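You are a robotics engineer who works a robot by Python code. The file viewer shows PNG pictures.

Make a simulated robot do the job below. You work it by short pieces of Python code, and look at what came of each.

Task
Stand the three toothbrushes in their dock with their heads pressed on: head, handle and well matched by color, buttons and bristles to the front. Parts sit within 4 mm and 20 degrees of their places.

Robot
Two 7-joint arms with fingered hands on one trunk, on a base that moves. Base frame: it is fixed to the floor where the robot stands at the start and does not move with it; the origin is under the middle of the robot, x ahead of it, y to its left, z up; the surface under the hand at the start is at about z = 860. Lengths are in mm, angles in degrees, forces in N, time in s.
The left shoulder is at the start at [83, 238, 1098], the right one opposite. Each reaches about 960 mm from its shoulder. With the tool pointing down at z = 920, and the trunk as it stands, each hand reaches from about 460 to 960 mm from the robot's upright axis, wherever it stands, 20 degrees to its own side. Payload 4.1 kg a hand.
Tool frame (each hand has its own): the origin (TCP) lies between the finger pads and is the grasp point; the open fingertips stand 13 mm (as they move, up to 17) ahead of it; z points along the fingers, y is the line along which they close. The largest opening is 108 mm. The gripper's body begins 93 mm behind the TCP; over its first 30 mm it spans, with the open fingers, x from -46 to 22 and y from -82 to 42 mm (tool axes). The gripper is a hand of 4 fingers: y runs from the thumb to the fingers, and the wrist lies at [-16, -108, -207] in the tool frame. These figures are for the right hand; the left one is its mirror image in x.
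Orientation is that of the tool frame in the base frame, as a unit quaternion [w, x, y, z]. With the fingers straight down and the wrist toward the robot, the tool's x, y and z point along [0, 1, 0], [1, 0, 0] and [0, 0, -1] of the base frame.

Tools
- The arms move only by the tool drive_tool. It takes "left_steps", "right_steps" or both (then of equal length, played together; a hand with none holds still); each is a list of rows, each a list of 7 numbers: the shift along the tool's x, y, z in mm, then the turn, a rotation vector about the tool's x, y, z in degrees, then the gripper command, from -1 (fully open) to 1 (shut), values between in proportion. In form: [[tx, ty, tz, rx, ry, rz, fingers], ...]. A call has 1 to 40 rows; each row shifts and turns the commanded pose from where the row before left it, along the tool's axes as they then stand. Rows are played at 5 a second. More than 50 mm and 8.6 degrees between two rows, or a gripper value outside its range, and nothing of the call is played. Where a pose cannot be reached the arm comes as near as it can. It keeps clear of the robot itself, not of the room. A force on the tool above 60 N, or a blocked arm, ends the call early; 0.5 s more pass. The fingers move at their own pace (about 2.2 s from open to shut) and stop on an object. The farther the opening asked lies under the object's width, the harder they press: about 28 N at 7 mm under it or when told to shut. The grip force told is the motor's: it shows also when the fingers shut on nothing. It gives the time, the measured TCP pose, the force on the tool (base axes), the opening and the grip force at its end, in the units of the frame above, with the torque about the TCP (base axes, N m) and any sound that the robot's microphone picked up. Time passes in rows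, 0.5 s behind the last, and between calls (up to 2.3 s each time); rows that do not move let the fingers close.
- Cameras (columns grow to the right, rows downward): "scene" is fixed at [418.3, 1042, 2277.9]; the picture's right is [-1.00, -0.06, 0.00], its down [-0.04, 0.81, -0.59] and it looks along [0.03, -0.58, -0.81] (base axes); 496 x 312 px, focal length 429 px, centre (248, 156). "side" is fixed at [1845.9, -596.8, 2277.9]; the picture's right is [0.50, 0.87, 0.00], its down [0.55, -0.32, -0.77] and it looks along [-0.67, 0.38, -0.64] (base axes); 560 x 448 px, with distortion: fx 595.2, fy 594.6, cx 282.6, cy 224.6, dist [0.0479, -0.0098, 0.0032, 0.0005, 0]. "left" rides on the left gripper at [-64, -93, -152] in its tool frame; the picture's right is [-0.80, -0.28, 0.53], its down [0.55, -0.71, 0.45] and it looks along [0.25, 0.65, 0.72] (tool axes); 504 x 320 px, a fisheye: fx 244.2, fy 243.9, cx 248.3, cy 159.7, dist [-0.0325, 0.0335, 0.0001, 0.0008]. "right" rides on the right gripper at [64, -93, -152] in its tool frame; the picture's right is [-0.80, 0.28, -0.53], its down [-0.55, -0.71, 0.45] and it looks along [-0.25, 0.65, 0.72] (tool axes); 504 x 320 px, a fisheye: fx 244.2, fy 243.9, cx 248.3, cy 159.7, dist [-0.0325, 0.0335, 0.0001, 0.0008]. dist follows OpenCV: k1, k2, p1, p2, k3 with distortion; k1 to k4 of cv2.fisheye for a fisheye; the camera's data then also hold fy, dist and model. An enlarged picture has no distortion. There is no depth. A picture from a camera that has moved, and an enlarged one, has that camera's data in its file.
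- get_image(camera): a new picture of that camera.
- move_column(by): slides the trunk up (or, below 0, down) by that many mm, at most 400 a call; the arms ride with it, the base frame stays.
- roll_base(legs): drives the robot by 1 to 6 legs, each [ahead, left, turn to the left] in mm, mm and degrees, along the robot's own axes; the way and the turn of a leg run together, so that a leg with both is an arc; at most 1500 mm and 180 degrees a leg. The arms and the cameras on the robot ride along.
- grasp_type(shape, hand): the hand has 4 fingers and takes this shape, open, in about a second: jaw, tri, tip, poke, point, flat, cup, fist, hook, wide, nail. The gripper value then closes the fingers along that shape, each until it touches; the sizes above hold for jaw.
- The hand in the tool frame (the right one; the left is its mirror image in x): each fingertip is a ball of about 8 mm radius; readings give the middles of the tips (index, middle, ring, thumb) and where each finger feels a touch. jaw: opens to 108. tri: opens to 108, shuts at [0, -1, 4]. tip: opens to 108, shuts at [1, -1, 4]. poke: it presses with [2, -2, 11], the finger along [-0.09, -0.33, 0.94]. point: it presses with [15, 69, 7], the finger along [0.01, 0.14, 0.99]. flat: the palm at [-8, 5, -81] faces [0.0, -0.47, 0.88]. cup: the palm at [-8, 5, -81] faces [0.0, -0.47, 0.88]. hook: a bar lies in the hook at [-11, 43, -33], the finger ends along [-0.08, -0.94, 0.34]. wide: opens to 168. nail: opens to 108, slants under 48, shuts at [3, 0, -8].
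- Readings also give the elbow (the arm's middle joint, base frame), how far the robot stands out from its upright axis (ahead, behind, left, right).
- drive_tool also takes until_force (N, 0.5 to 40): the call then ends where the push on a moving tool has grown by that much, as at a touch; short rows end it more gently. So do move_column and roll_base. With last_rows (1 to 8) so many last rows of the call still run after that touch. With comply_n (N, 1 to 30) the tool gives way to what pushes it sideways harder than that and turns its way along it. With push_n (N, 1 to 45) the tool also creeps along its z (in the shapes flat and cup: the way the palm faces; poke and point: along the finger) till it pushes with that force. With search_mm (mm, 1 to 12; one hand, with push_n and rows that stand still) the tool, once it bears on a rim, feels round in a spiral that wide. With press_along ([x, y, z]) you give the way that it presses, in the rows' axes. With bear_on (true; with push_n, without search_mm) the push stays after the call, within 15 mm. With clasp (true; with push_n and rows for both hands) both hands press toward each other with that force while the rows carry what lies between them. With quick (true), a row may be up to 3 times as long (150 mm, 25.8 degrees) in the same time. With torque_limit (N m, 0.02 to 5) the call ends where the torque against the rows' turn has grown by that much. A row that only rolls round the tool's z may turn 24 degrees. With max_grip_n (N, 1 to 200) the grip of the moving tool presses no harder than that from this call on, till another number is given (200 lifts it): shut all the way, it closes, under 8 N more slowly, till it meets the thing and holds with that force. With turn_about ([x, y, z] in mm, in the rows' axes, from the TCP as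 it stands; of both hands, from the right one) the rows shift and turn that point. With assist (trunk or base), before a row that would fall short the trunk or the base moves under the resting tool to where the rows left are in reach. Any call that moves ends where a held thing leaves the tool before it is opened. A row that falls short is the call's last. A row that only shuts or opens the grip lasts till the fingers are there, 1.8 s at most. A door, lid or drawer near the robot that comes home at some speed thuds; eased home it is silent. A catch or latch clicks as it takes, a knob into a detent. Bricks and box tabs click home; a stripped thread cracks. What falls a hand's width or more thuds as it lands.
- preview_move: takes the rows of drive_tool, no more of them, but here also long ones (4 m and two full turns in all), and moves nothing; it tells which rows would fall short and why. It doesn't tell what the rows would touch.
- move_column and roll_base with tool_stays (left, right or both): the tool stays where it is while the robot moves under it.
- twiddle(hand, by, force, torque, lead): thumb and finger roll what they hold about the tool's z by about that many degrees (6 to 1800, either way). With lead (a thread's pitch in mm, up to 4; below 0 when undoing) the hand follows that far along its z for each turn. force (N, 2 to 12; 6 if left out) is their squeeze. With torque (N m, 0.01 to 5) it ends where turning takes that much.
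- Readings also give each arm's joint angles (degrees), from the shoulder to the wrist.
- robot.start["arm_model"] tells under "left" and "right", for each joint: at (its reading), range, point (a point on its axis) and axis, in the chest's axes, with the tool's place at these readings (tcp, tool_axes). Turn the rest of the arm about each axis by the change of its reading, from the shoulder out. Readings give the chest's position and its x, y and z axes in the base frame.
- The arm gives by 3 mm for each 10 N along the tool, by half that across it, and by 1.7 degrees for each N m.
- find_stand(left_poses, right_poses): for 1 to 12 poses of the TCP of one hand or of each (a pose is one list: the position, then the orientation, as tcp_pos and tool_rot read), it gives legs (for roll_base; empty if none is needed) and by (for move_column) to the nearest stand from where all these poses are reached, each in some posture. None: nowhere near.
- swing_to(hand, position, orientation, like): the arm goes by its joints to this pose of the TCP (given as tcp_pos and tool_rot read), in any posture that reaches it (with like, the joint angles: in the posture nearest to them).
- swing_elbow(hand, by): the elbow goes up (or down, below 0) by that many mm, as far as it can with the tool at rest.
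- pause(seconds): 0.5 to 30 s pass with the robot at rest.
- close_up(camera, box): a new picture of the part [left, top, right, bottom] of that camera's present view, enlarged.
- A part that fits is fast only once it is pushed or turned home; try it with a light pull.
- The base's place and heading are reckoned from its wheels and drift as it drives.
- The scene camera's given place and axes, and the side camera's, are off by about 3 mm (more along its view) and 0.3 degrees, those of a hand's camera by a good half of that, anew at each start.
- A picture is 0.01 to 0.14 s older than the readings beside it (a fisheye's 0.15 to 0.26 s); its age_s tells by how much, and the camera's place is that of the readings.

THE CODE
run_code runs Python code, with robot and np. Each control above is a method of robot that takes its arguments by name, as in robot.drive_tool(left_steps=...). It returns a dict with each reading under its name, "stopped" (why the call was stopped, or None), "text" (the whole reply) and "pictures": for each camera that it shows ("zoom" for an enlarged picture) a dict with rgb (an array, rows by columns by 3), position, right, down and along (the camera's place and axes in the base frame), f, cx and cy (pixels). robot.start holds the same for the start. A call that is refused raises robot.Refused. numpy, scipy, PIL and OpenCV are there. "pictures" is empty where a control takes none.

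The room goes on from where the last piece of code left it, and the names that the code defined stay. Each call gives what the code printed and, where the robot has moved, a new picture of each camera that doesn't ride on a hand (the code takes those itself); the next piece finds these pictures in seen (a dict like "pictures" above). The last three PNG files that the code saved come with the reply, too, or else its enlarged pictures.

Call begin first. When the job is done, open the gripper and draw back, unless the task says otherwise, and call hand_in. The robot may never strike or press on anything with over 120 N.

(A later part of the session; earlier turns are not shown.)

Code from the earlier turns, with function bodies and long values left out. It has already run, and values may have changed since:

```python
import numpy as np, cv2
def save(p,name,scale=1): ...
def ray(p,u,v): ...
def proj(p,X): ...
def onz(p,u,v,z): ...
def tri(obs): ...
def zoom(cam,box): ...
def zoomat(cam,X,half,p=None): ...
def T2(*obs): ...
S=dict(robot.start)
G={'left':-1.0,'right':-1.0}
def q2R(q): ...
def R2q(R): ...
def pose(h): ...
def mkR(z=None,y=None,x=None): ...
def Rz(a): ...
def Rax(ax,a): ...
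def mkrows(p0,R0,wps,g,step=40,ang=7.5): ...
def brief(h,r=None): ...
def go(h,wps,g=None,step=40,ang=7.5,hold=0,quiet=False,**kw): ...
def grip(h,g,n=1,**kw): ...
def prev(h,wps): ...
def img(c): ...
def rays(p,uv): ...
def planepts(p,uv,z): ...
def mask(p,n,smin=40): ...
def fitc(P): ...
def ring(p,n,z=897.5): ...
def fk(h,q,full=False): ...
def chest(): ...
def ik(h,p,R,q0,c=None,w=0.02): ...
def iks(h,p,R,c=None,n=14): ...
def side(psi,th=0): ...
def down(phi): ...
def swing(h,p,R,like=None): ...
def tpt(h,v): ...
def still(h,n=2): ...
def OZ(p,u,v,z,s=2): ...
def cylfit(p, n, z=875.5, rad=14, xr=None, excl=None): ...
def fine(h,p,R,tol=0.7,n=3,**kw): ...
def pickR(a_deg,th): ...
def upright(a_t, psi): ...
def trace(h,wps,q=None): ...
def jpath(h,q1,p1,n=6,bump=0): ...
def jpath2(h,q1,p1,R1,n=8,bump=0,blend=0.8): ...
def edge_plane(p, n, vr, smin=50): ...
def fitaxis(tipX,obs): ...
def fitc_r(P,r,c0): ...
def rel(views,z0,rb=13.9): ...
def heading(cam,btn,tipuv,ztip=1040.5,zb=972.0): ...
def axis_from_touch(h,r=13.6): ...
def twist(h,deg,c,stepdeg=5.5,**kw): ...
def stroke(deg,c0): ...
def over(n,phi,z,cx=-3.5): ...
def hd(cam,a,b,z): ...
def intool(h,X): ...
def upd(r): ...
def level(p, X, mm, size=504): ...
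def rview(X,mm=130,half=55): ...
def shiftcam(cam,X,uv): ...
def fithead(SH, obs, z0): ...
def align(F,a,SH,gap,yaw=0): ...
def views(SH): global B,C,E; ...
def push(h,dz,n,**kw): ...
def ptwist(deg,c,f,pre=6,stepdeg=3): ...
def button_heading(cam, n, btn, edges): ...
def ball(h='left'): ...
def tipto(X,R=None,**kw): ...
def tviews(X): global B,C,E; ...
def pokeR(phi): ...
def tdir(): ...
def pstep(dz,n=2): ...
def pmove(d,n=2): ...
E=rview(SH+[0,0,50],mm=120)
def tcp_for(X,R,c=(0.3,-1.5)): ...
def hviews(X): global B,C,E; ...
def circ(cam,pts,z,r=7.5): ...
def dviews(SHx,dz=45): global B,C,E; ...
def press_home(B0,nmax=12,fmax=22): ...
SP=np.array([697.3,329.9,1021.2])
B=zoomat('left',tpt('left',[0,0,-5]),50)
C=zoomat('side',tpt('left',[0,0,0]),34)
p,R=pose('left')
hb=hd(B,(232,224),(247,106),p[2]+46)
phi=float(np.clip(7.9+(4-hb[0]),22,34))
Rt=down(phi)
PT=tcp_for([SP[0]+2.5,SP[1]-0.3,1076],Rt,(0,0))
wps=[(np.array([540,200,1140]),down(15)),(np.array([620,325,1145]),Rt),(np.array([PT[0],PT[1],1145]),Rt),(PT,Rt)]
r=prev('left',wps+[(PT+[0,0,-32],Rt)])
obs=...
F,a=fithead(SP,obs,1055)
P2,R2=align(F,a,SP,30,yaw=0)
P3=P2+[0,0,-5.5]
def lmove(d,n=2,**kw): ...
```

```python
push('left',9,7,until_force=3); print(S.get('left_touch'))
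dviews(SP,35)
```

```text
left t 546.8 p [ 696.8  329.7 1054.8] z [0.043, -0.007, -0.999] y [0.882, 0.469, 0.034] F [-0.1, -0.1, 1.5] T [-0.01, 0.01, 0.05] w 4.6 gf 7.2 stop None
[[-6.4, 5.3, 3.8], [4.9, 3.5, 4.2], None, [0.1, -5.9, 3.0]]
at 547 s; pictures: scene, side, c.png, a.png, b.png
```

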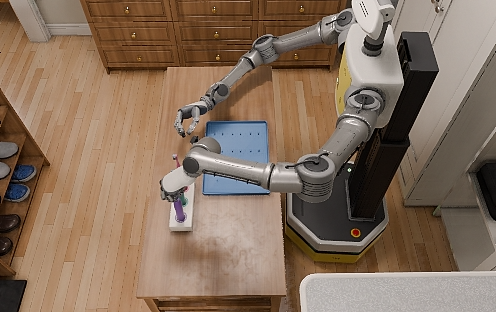

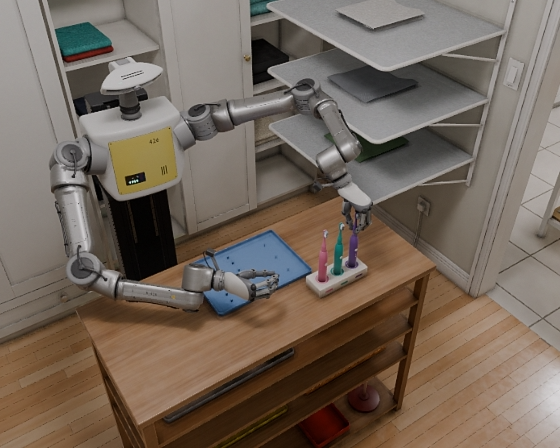

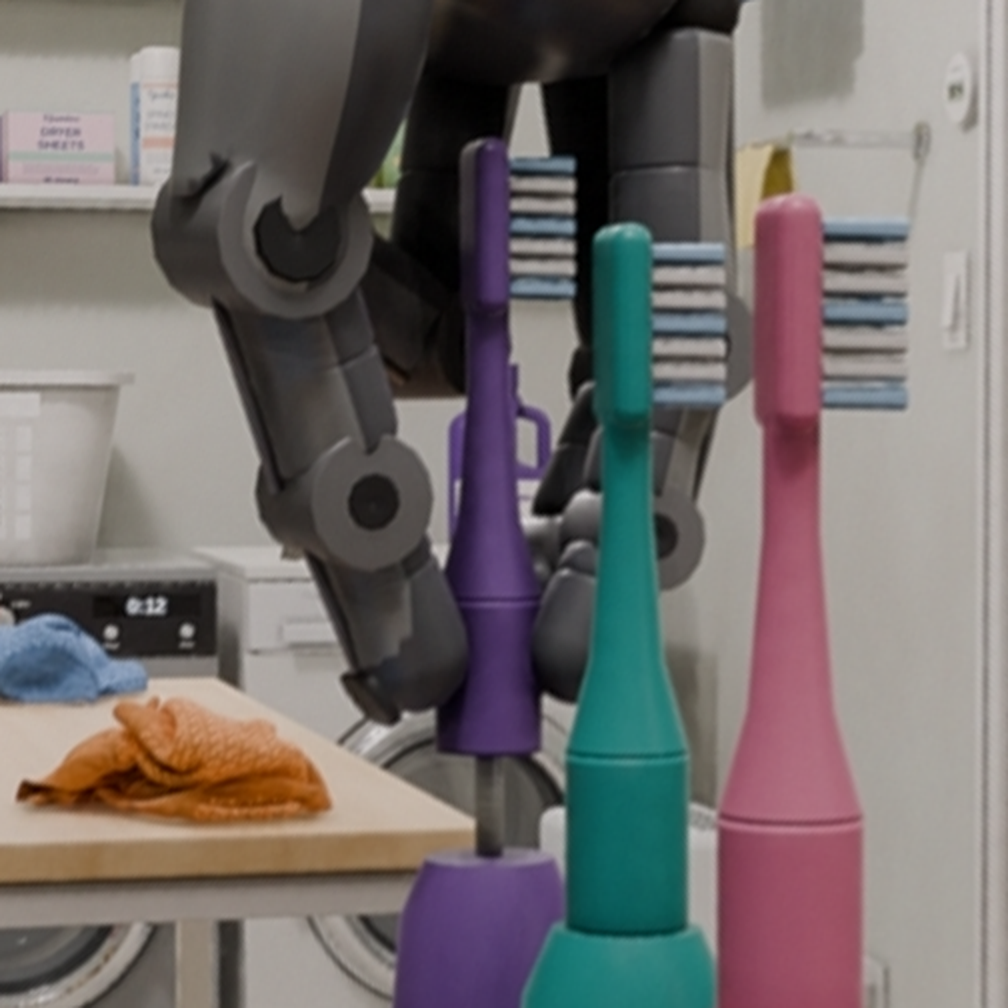

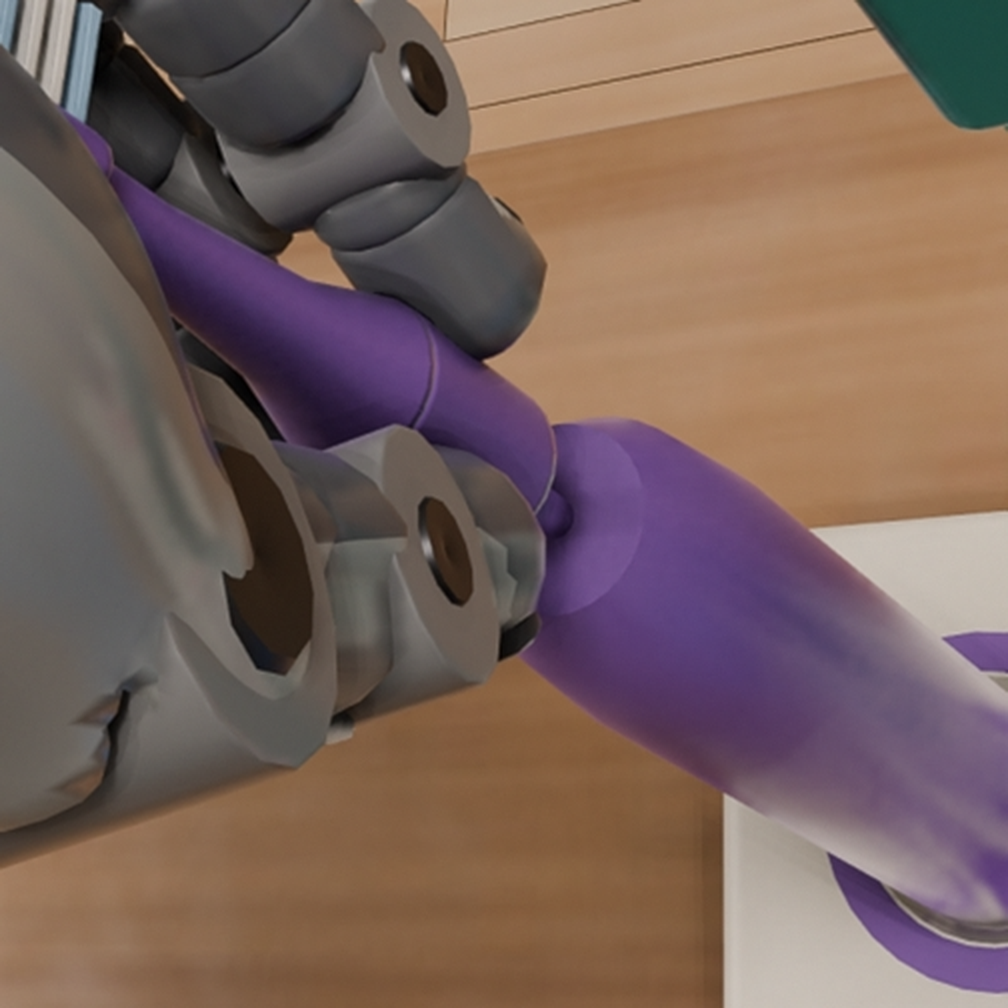

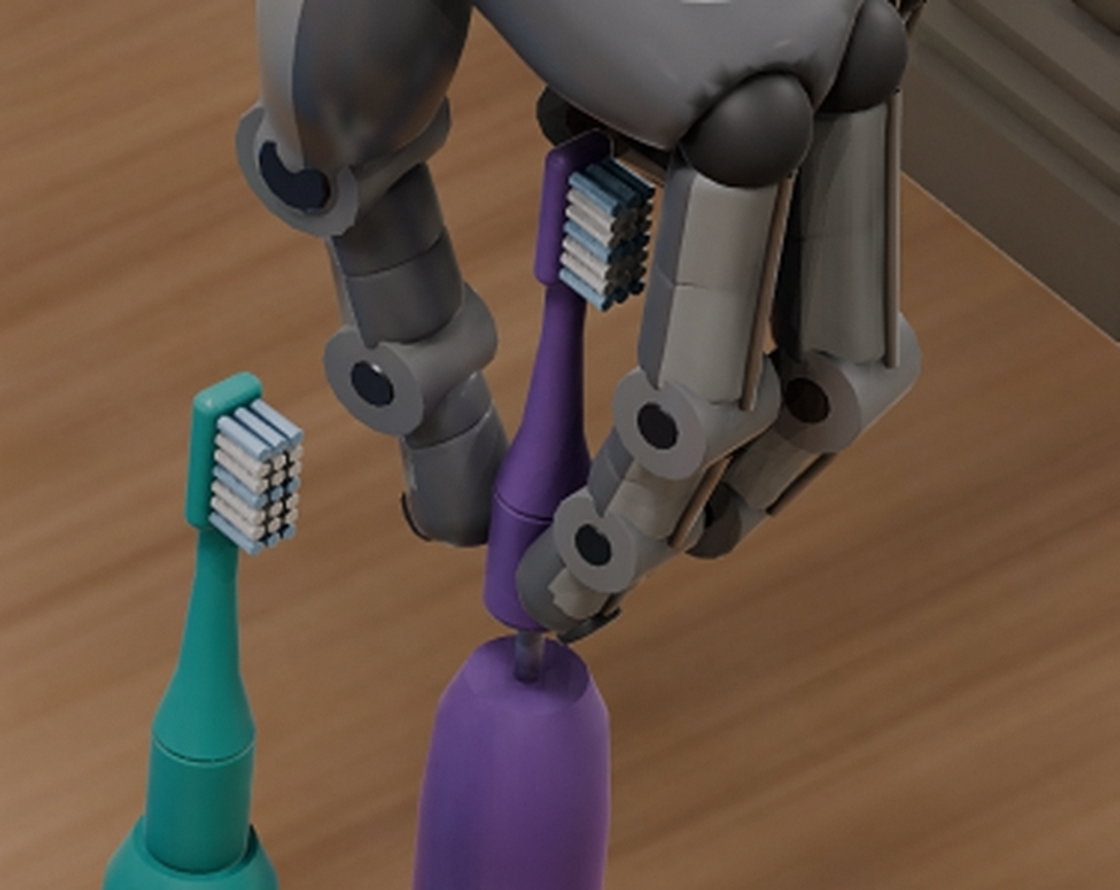

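```python
for i in range(6):
    lmove([0.4 if i==0 else 0,0.4 if i==0 else 0,-2.2],2,max_grip_n=9); print('   ',S['left_fingertips'][0],S['left_fingertips'][1],S['left_fingertips'][3])
    if S['left_contact_force'][2]>4.3: break
dviews(SP,35)
```

```text
left t 547.7 p [ 697.8  329.6 1053.4] z [0.043, -0.01, -0.999] y [0.882, 0.47, 0.034] F [1.4, 0.1, 2.5] T [0.01, -0.02, -0.02] w 4.6 gf 9.4 stop None
    [-10.3, 9.2, 4.8] [10.4, 6.6, 3.8] [0.3, -12.3, 2.8]
left t 548.6 p [ 698.7  330.5 1051.2] z [0.043, -0.01, -0.999] y [0.882, 0.47, 0.034] F [1.1, 0.4, 1.7] T [0.0, 0.0, 0.02] w 4.6 gf 9.0 stop None
    [-10.3, 9.2, 4.8] [10.4, 6.6, 3.8] [0.3, -12.3, 2.8]
left t 549.5 p [ 698.8  330.  1049.8] z [0.042, -0.011, -0.999] y [0.882, 0.47, 0.032] F [-0.7, 0.2, 2.1] T [-0.03, -0.02, 0.0] w 4.7 gf 8.8 stop None
    [-10.3, 9.2, 4.8] [10.4, 6.6, 3.8] [0.3, -12.3, 2.8]
left t 550.4 p [ 696.6  330.1 1047.7] z [0.044, -0.008, -0.999] y [0.883, 0.468, 0.035] F [-0.4, 0.2, 2.0] T [0.05, -0.02, -0.02] w 4.4 gf 9.2 stop None
    [-10.3, 9.2, 4.8] [10.4, 6.6, 3.8] [0.3, -12.3, 2.8]
left t 551.3 p [ 697.9  330.3 1047.2] z [0.046, -0.009, -0.999] y [0.882, 0.47, 0.036] F [-0.1, 0.1, 6.1] T [-0.03, 0.03, 0.0] w 4.5 gf 8.4 stop None
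    [-10.3, 9.2, 4.8] [10.4, 6.6, 3.8] [0.3, -12.3, 2.8]
at 551 s; pictures: scene, side, c.png, a.png, b.png
```

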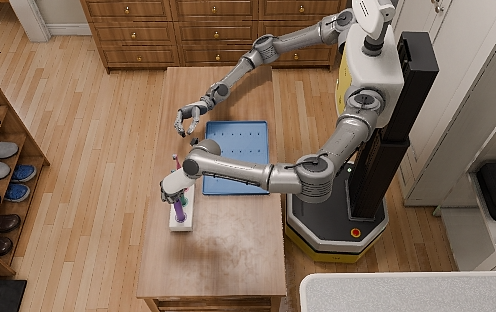

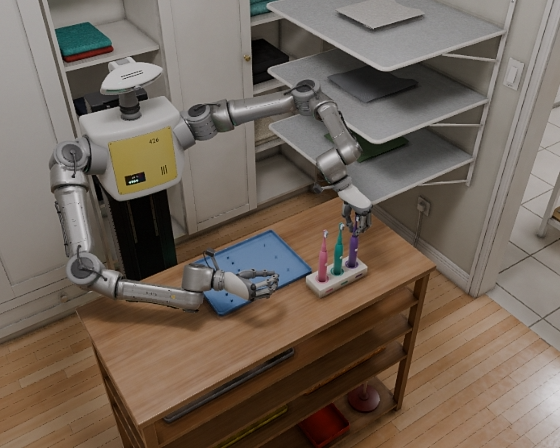

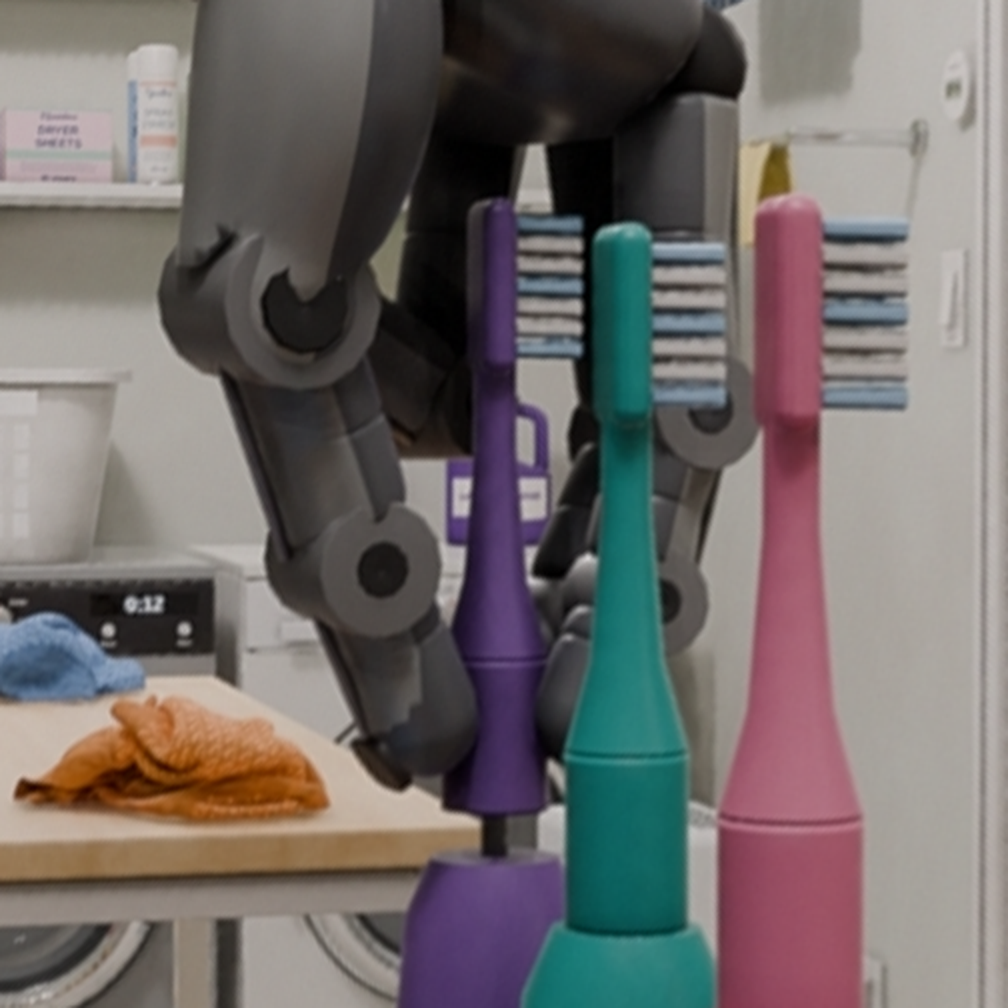

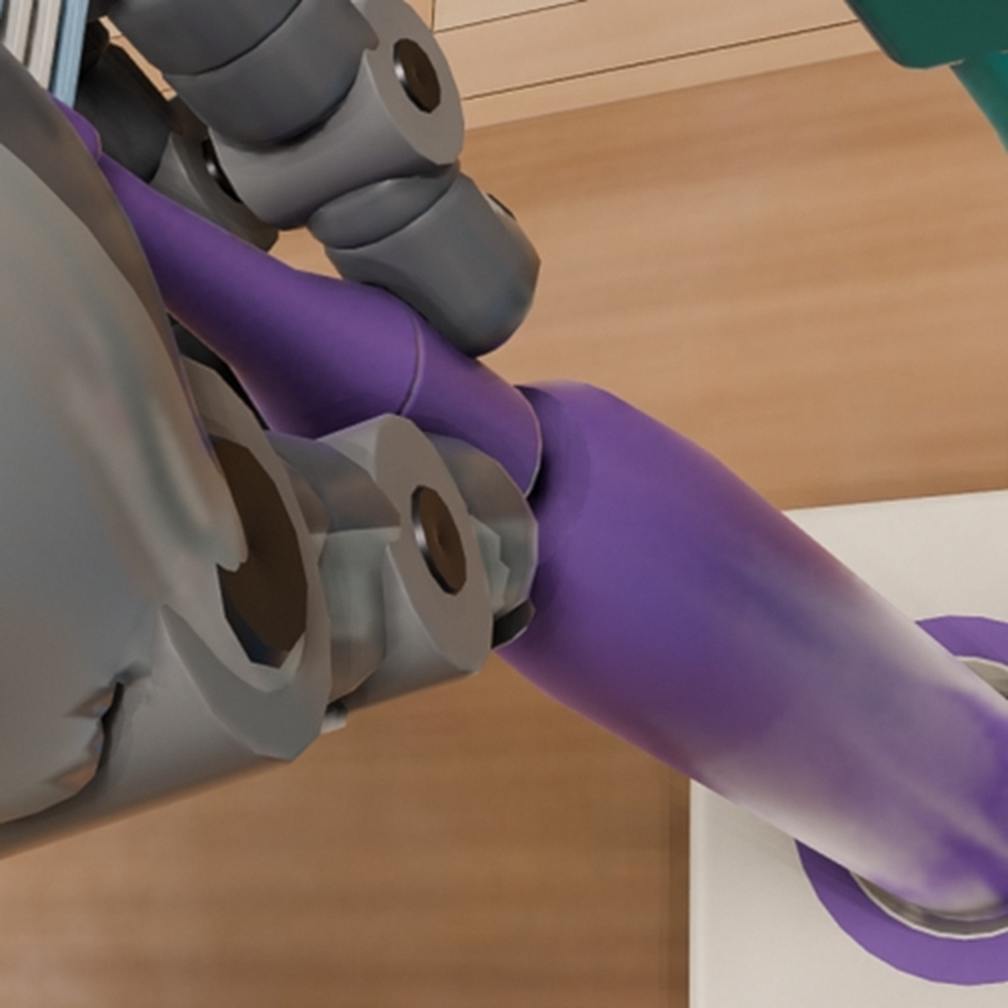

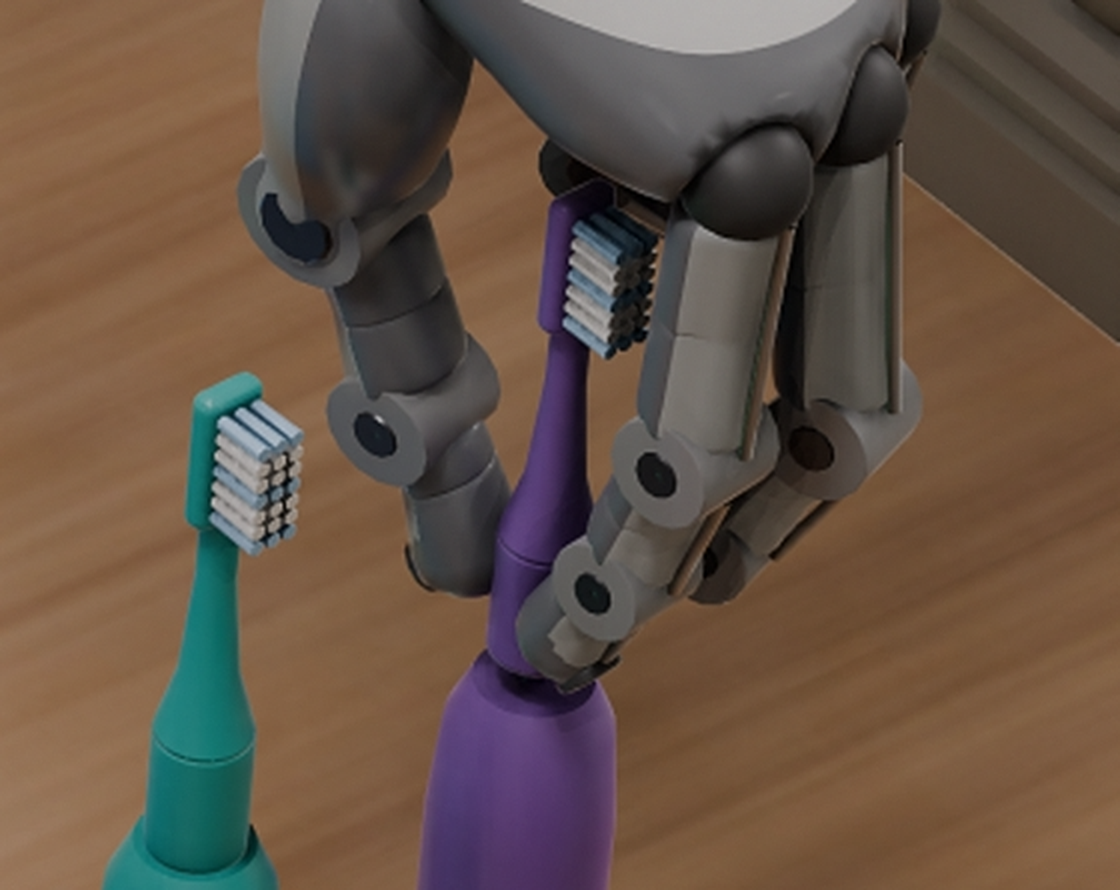

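```python
push('left',-3,2)
grip('left',1.0,3,max_grip_n=3)
grip('left',0.88,1); grip('left',0.75,1); print(S.get('left_touch'))
grip('left',0.1,2); print(S.get('left_touch'))
assert not S.get('left_touch')
p,R=pose('left')
go('left',[(p+[0,0,112],R)],step=12,until_force=4)
assert not S['stopped']
upd(robot.grasp_type(shape='poke',hand='left')); G['left']=-1
grip('left',-1,2,max_grip_n=200)
Rp=pokeR(20)
wp=[(np.array([697.0,330.0,1150]),Rp),(np.array([697.0,330.0,1128]),Rp)]
r=prev('left',wp+[(np.array([697.0,330.0,1108]),Rp)]); print(r['text'][:200]); assert 'every row' in r['text']
go('left',wp[:1],step=8,ang=4,hold=1)
go('left',wp[1:],step=4,hold=2)
print(ball(),S['left_fingertips'][0],S['left_joint angles'],S['left_elbow'])
tviews(SP+[0,0,92])
```

```text
left t 552.2 p [ 696.8  330.2 1047.7] z [0.044, -0.008, -0.999] y [0.882, 0.47, 0.035] F [0.7, 0.2, 1.8] T [-0.03, 0.01, -0.01] w 4.4 gf 6.3 stop None
left t 553.3 p [ 696.6  330.3 1048. ] z [0.042, -0.011, -0.999] y [0.882, 0.47, 0.032] F [0.6, -0.3, 2.5] T [0.0, 0.0, 0.0] w 3.2 gf 2.7 stop None
left t 554.0 p [ 697.4  330.8 1047.4] z [0.042, -0.011, -0.999] y [0.882, 0.47, 0.032] F [-0.5, -0.5, 1.0] T [-0.02, 0.01, -0.01] w 5.6 gf 0.2 stop None
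left t 554.9 p [ 697.4  330.7 1047.4] z [0.042, -0.011, -0.999] y [0.882, 0.47, 0.032] F [-0.7, 0.5, -0.6] T [0.01, -0.02, -0.02] w 14.1 gf 0.1 stop None
None
left t 556.1 p [ 697.4  330.7 1047.4] z [0.042, -0.011, -0.999] y [0.882, 0.47, 0.032] F [0.2, 0.6, 1.1] T [-0.01, 0.0, -0.01] w 47.9 gf 0.0 stop None
None
left t 561.0 p [ 698.5  331.3 1159.7] z [0.042, -0.011, -0.999] y [0.882, 0.47, 0.032] F [0.4, -1.0, 0.0] T [0.02, 0.02, 0.01] w 48.3 gf 0.0 stop None
left t 563.2 p [ 696.7  329.  1160.1] z [0.042, -0.011, -0.999] y [0.882, 0.47, 0.032] F [-0.1, 0.5, 0.0] T [0.01, -0.01, 0.02] w 0.0 gf 0.0 stop None
every row is in reach
left fingertips at the last pose, as now bent (base frame): [[701.0, 330.0, 1105.0], [675.0, 338.0, 1153.0], [664.0, 353.0, 1158.0], [683.0, 324.0, 1149.0]]
left t 564.6 p [ 697.3  333.  1149.7] z [0.343, 0.035, -0.939] y [0.882, 0.331, 0.335] F [0.0, -0.7, 0.3] T [0.0, -0.01, 0.03] w 0.0 gf 0.0 stop None
left t 566.2 p [ 698.2  327.5 1126.8] z [0.341, 0.023, -0.94] y [0.883, 0.336, 0.328] F [1.1, -0.3, 0.1] T [0.01, 0.02, 0.01] w 0.0 gf 0.0 stop None
[ 700.3  326.1 1124.1] [-1.7, 0.5, 3.2] [91.7, 93.2, -87.2, 94.2, -114.1, 45.4, -121.6] [216.2, 424.8, 1326.7]
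at 566 s; pictures: scene, side, c.png, a.png, b.png
```

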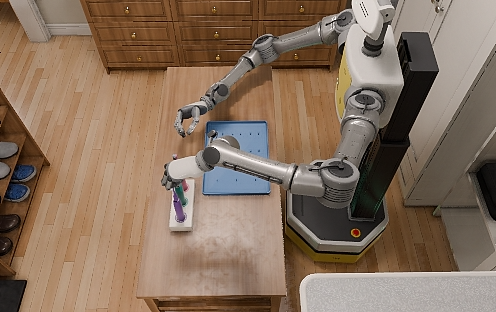

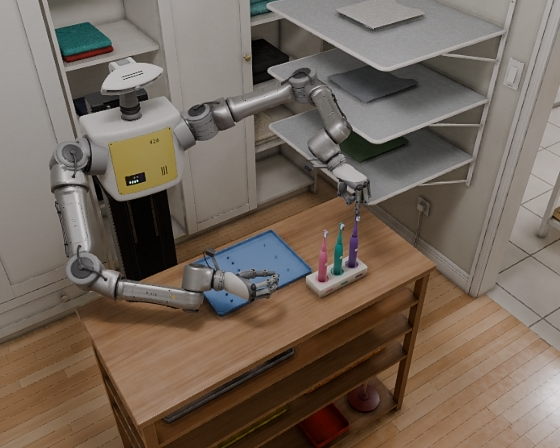

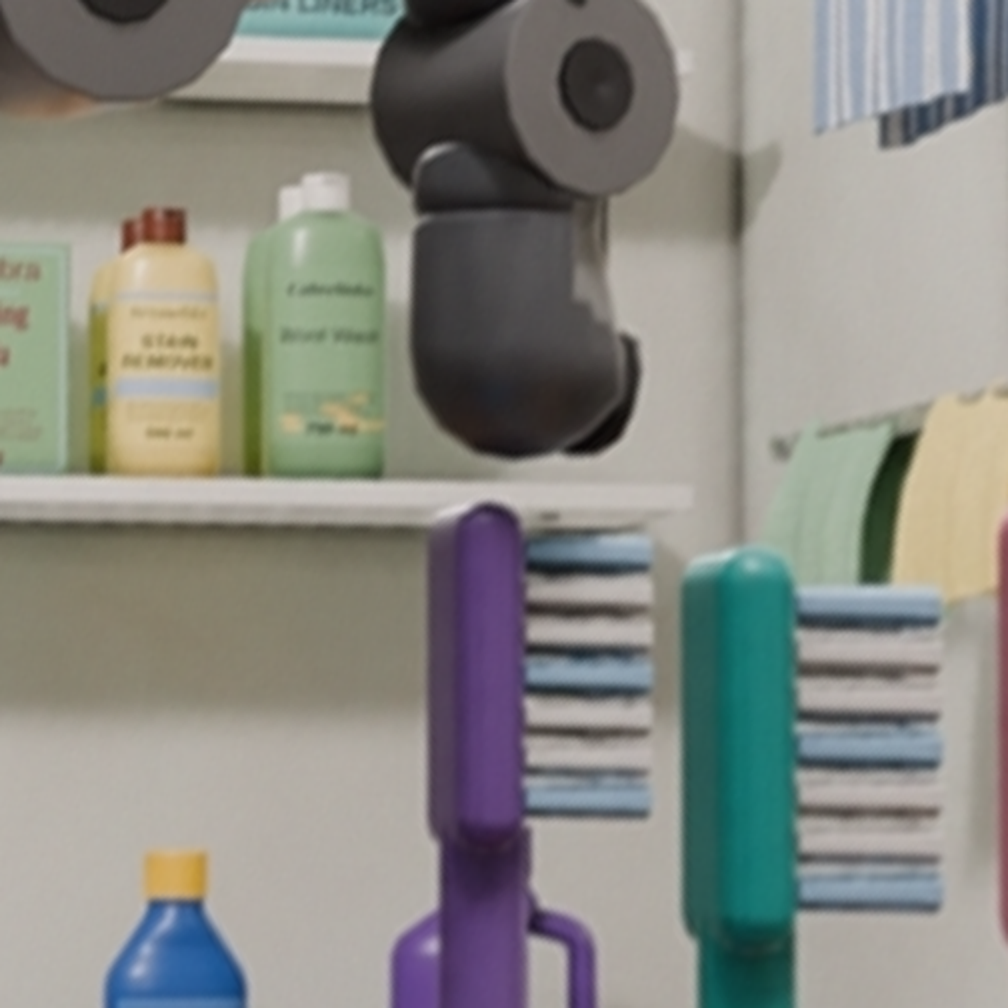

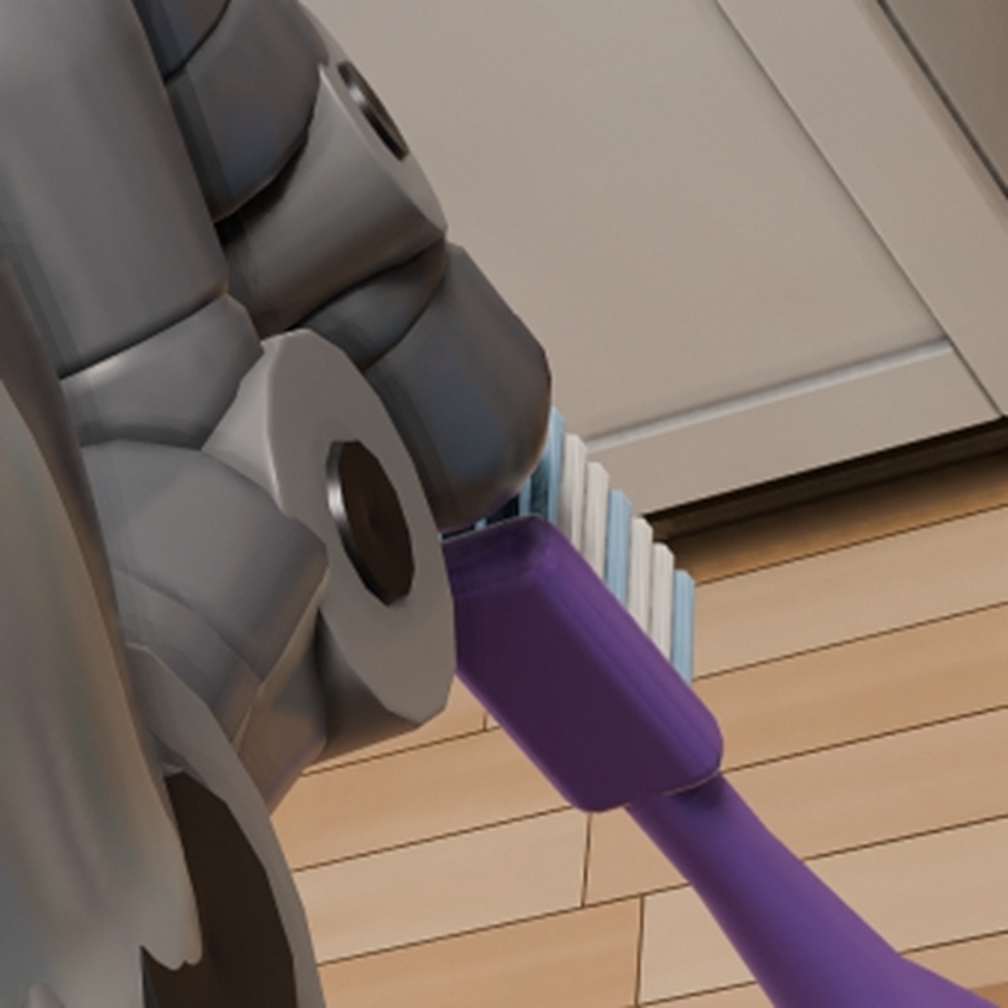

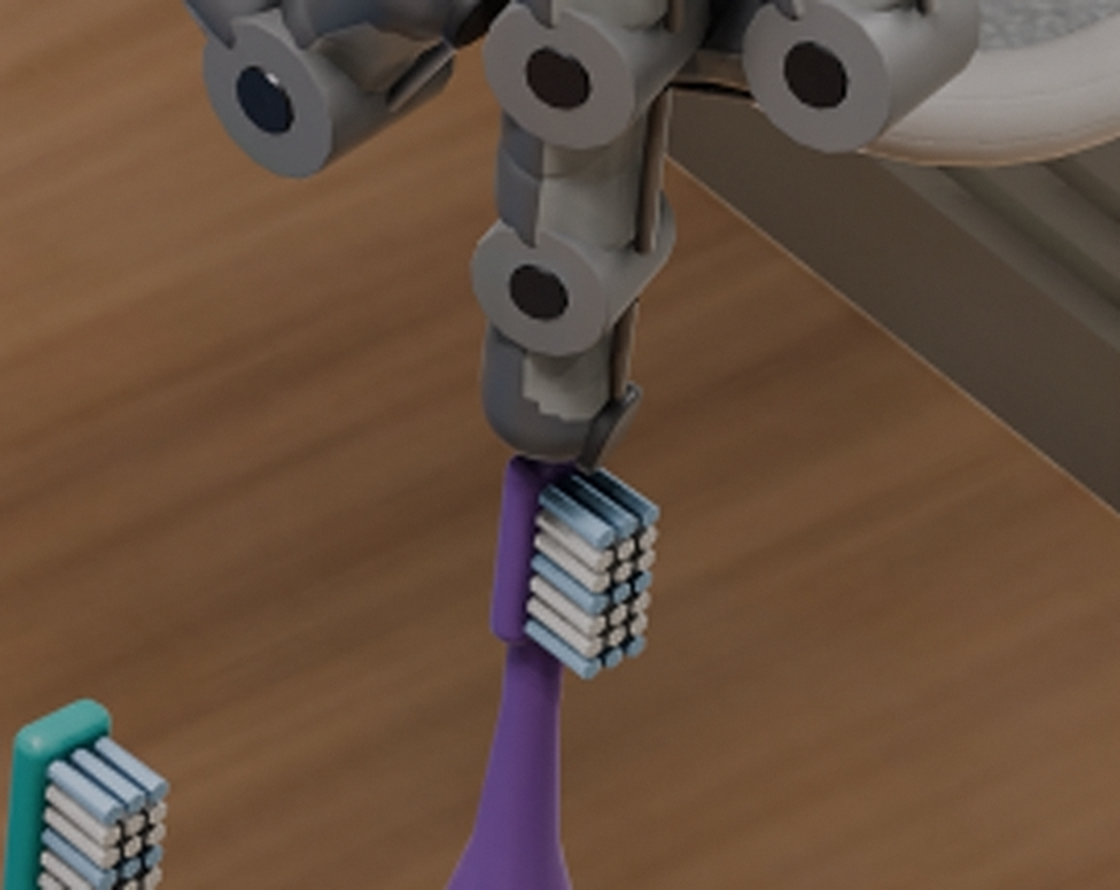

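```python
pmove([-2.4,2.1,0.5],2); still('left',1)
tviews(SP+[0,0,92])
```

```text
t 566.9 p [695.1, 331.6, 1128.0] F [0.1, -0.2, -0.2] tip [-1.7, 0.5, 3.2] ball [ 697.2  330.2 1125.3] touch None None
at 567 s; pictures: scene, side, c.png, a.png, b.png
```

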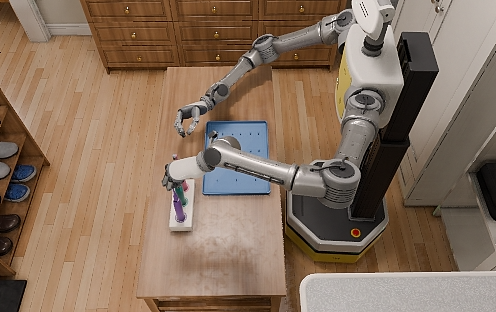

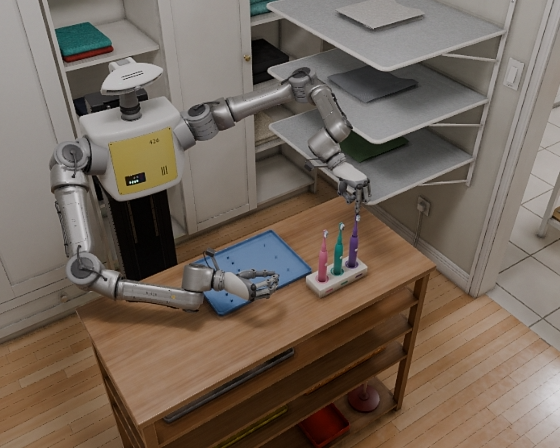

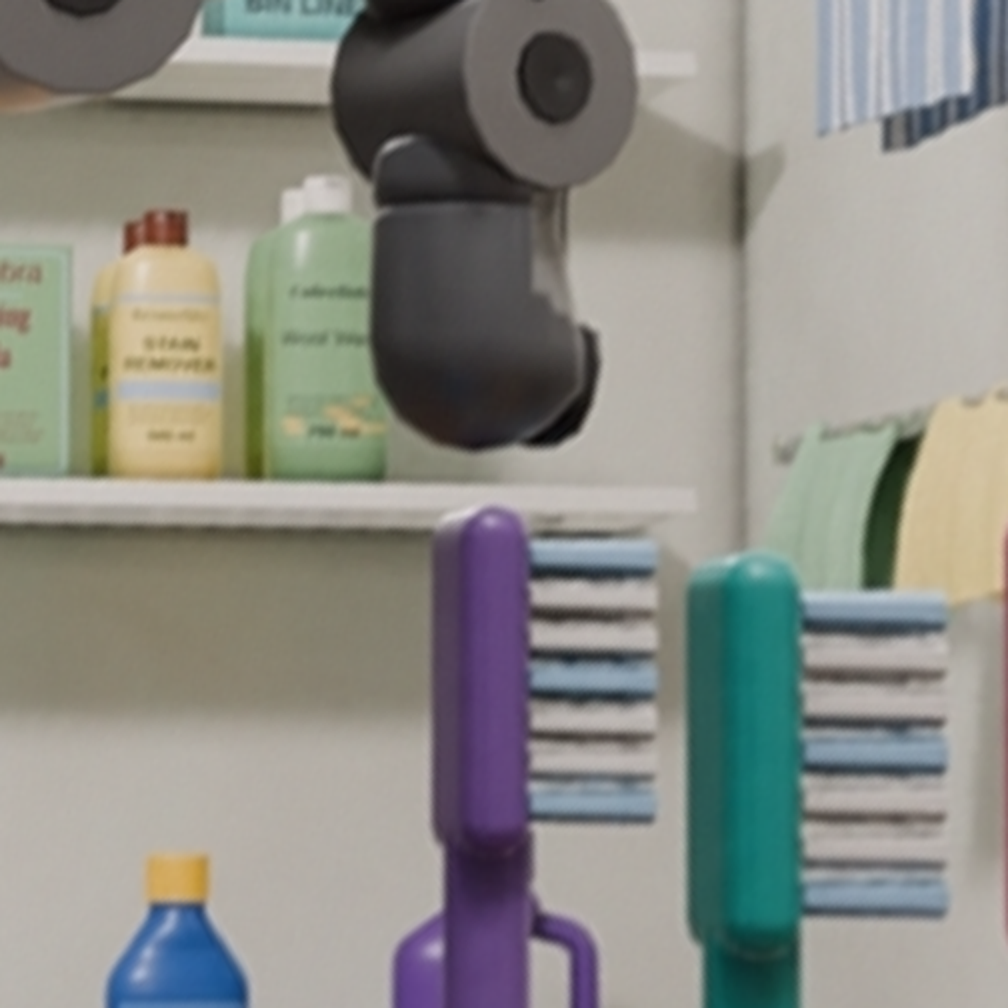

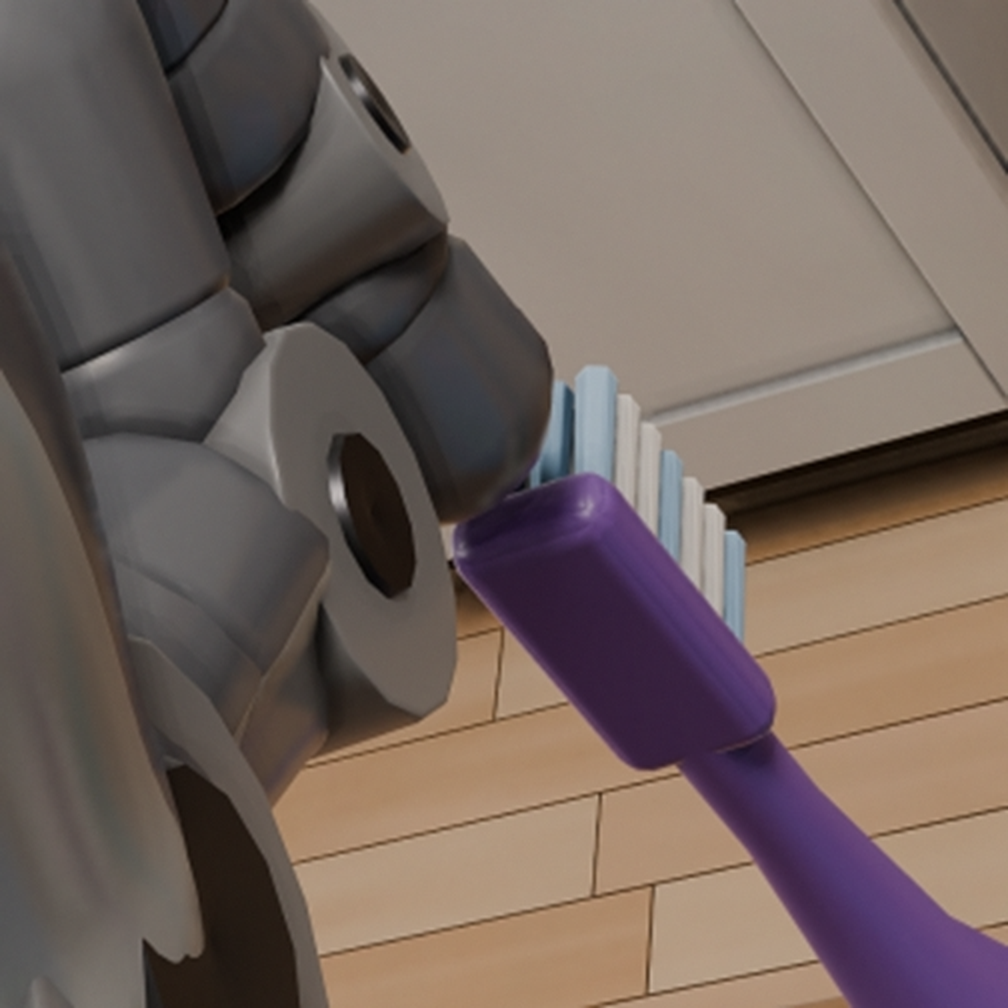

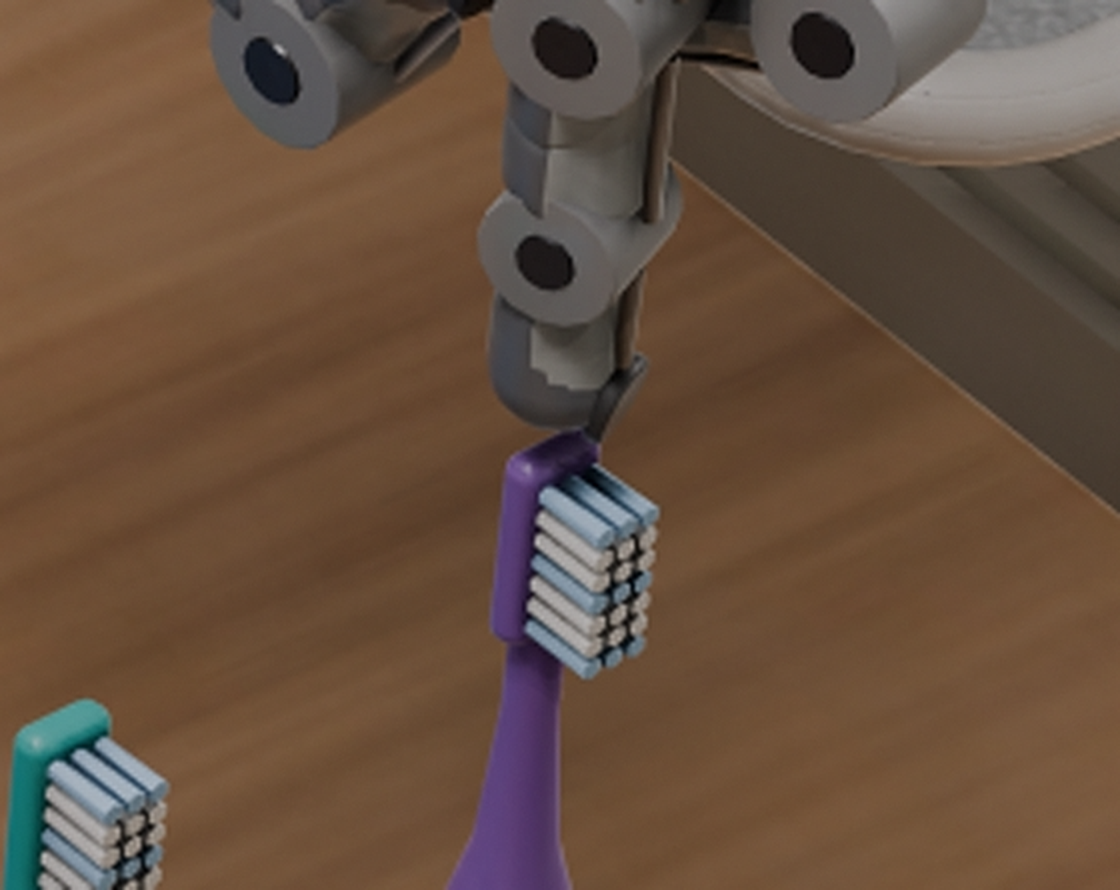

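```python
pmove([0,0,-5.2],5)
tviews(SP+[0,0,92])
```

```text
t 568.4 p [696.1, 330.6, 1123.4] F [0.0, -0.5, 0.5] tip [-2.3, 1.0, 4.6] ball [ 699.3  328.9 1119.6] touch [-0.3 -0.1 -5.7] None
at 568 s; pictures: scene, side, c.png, a.png, b.png
```

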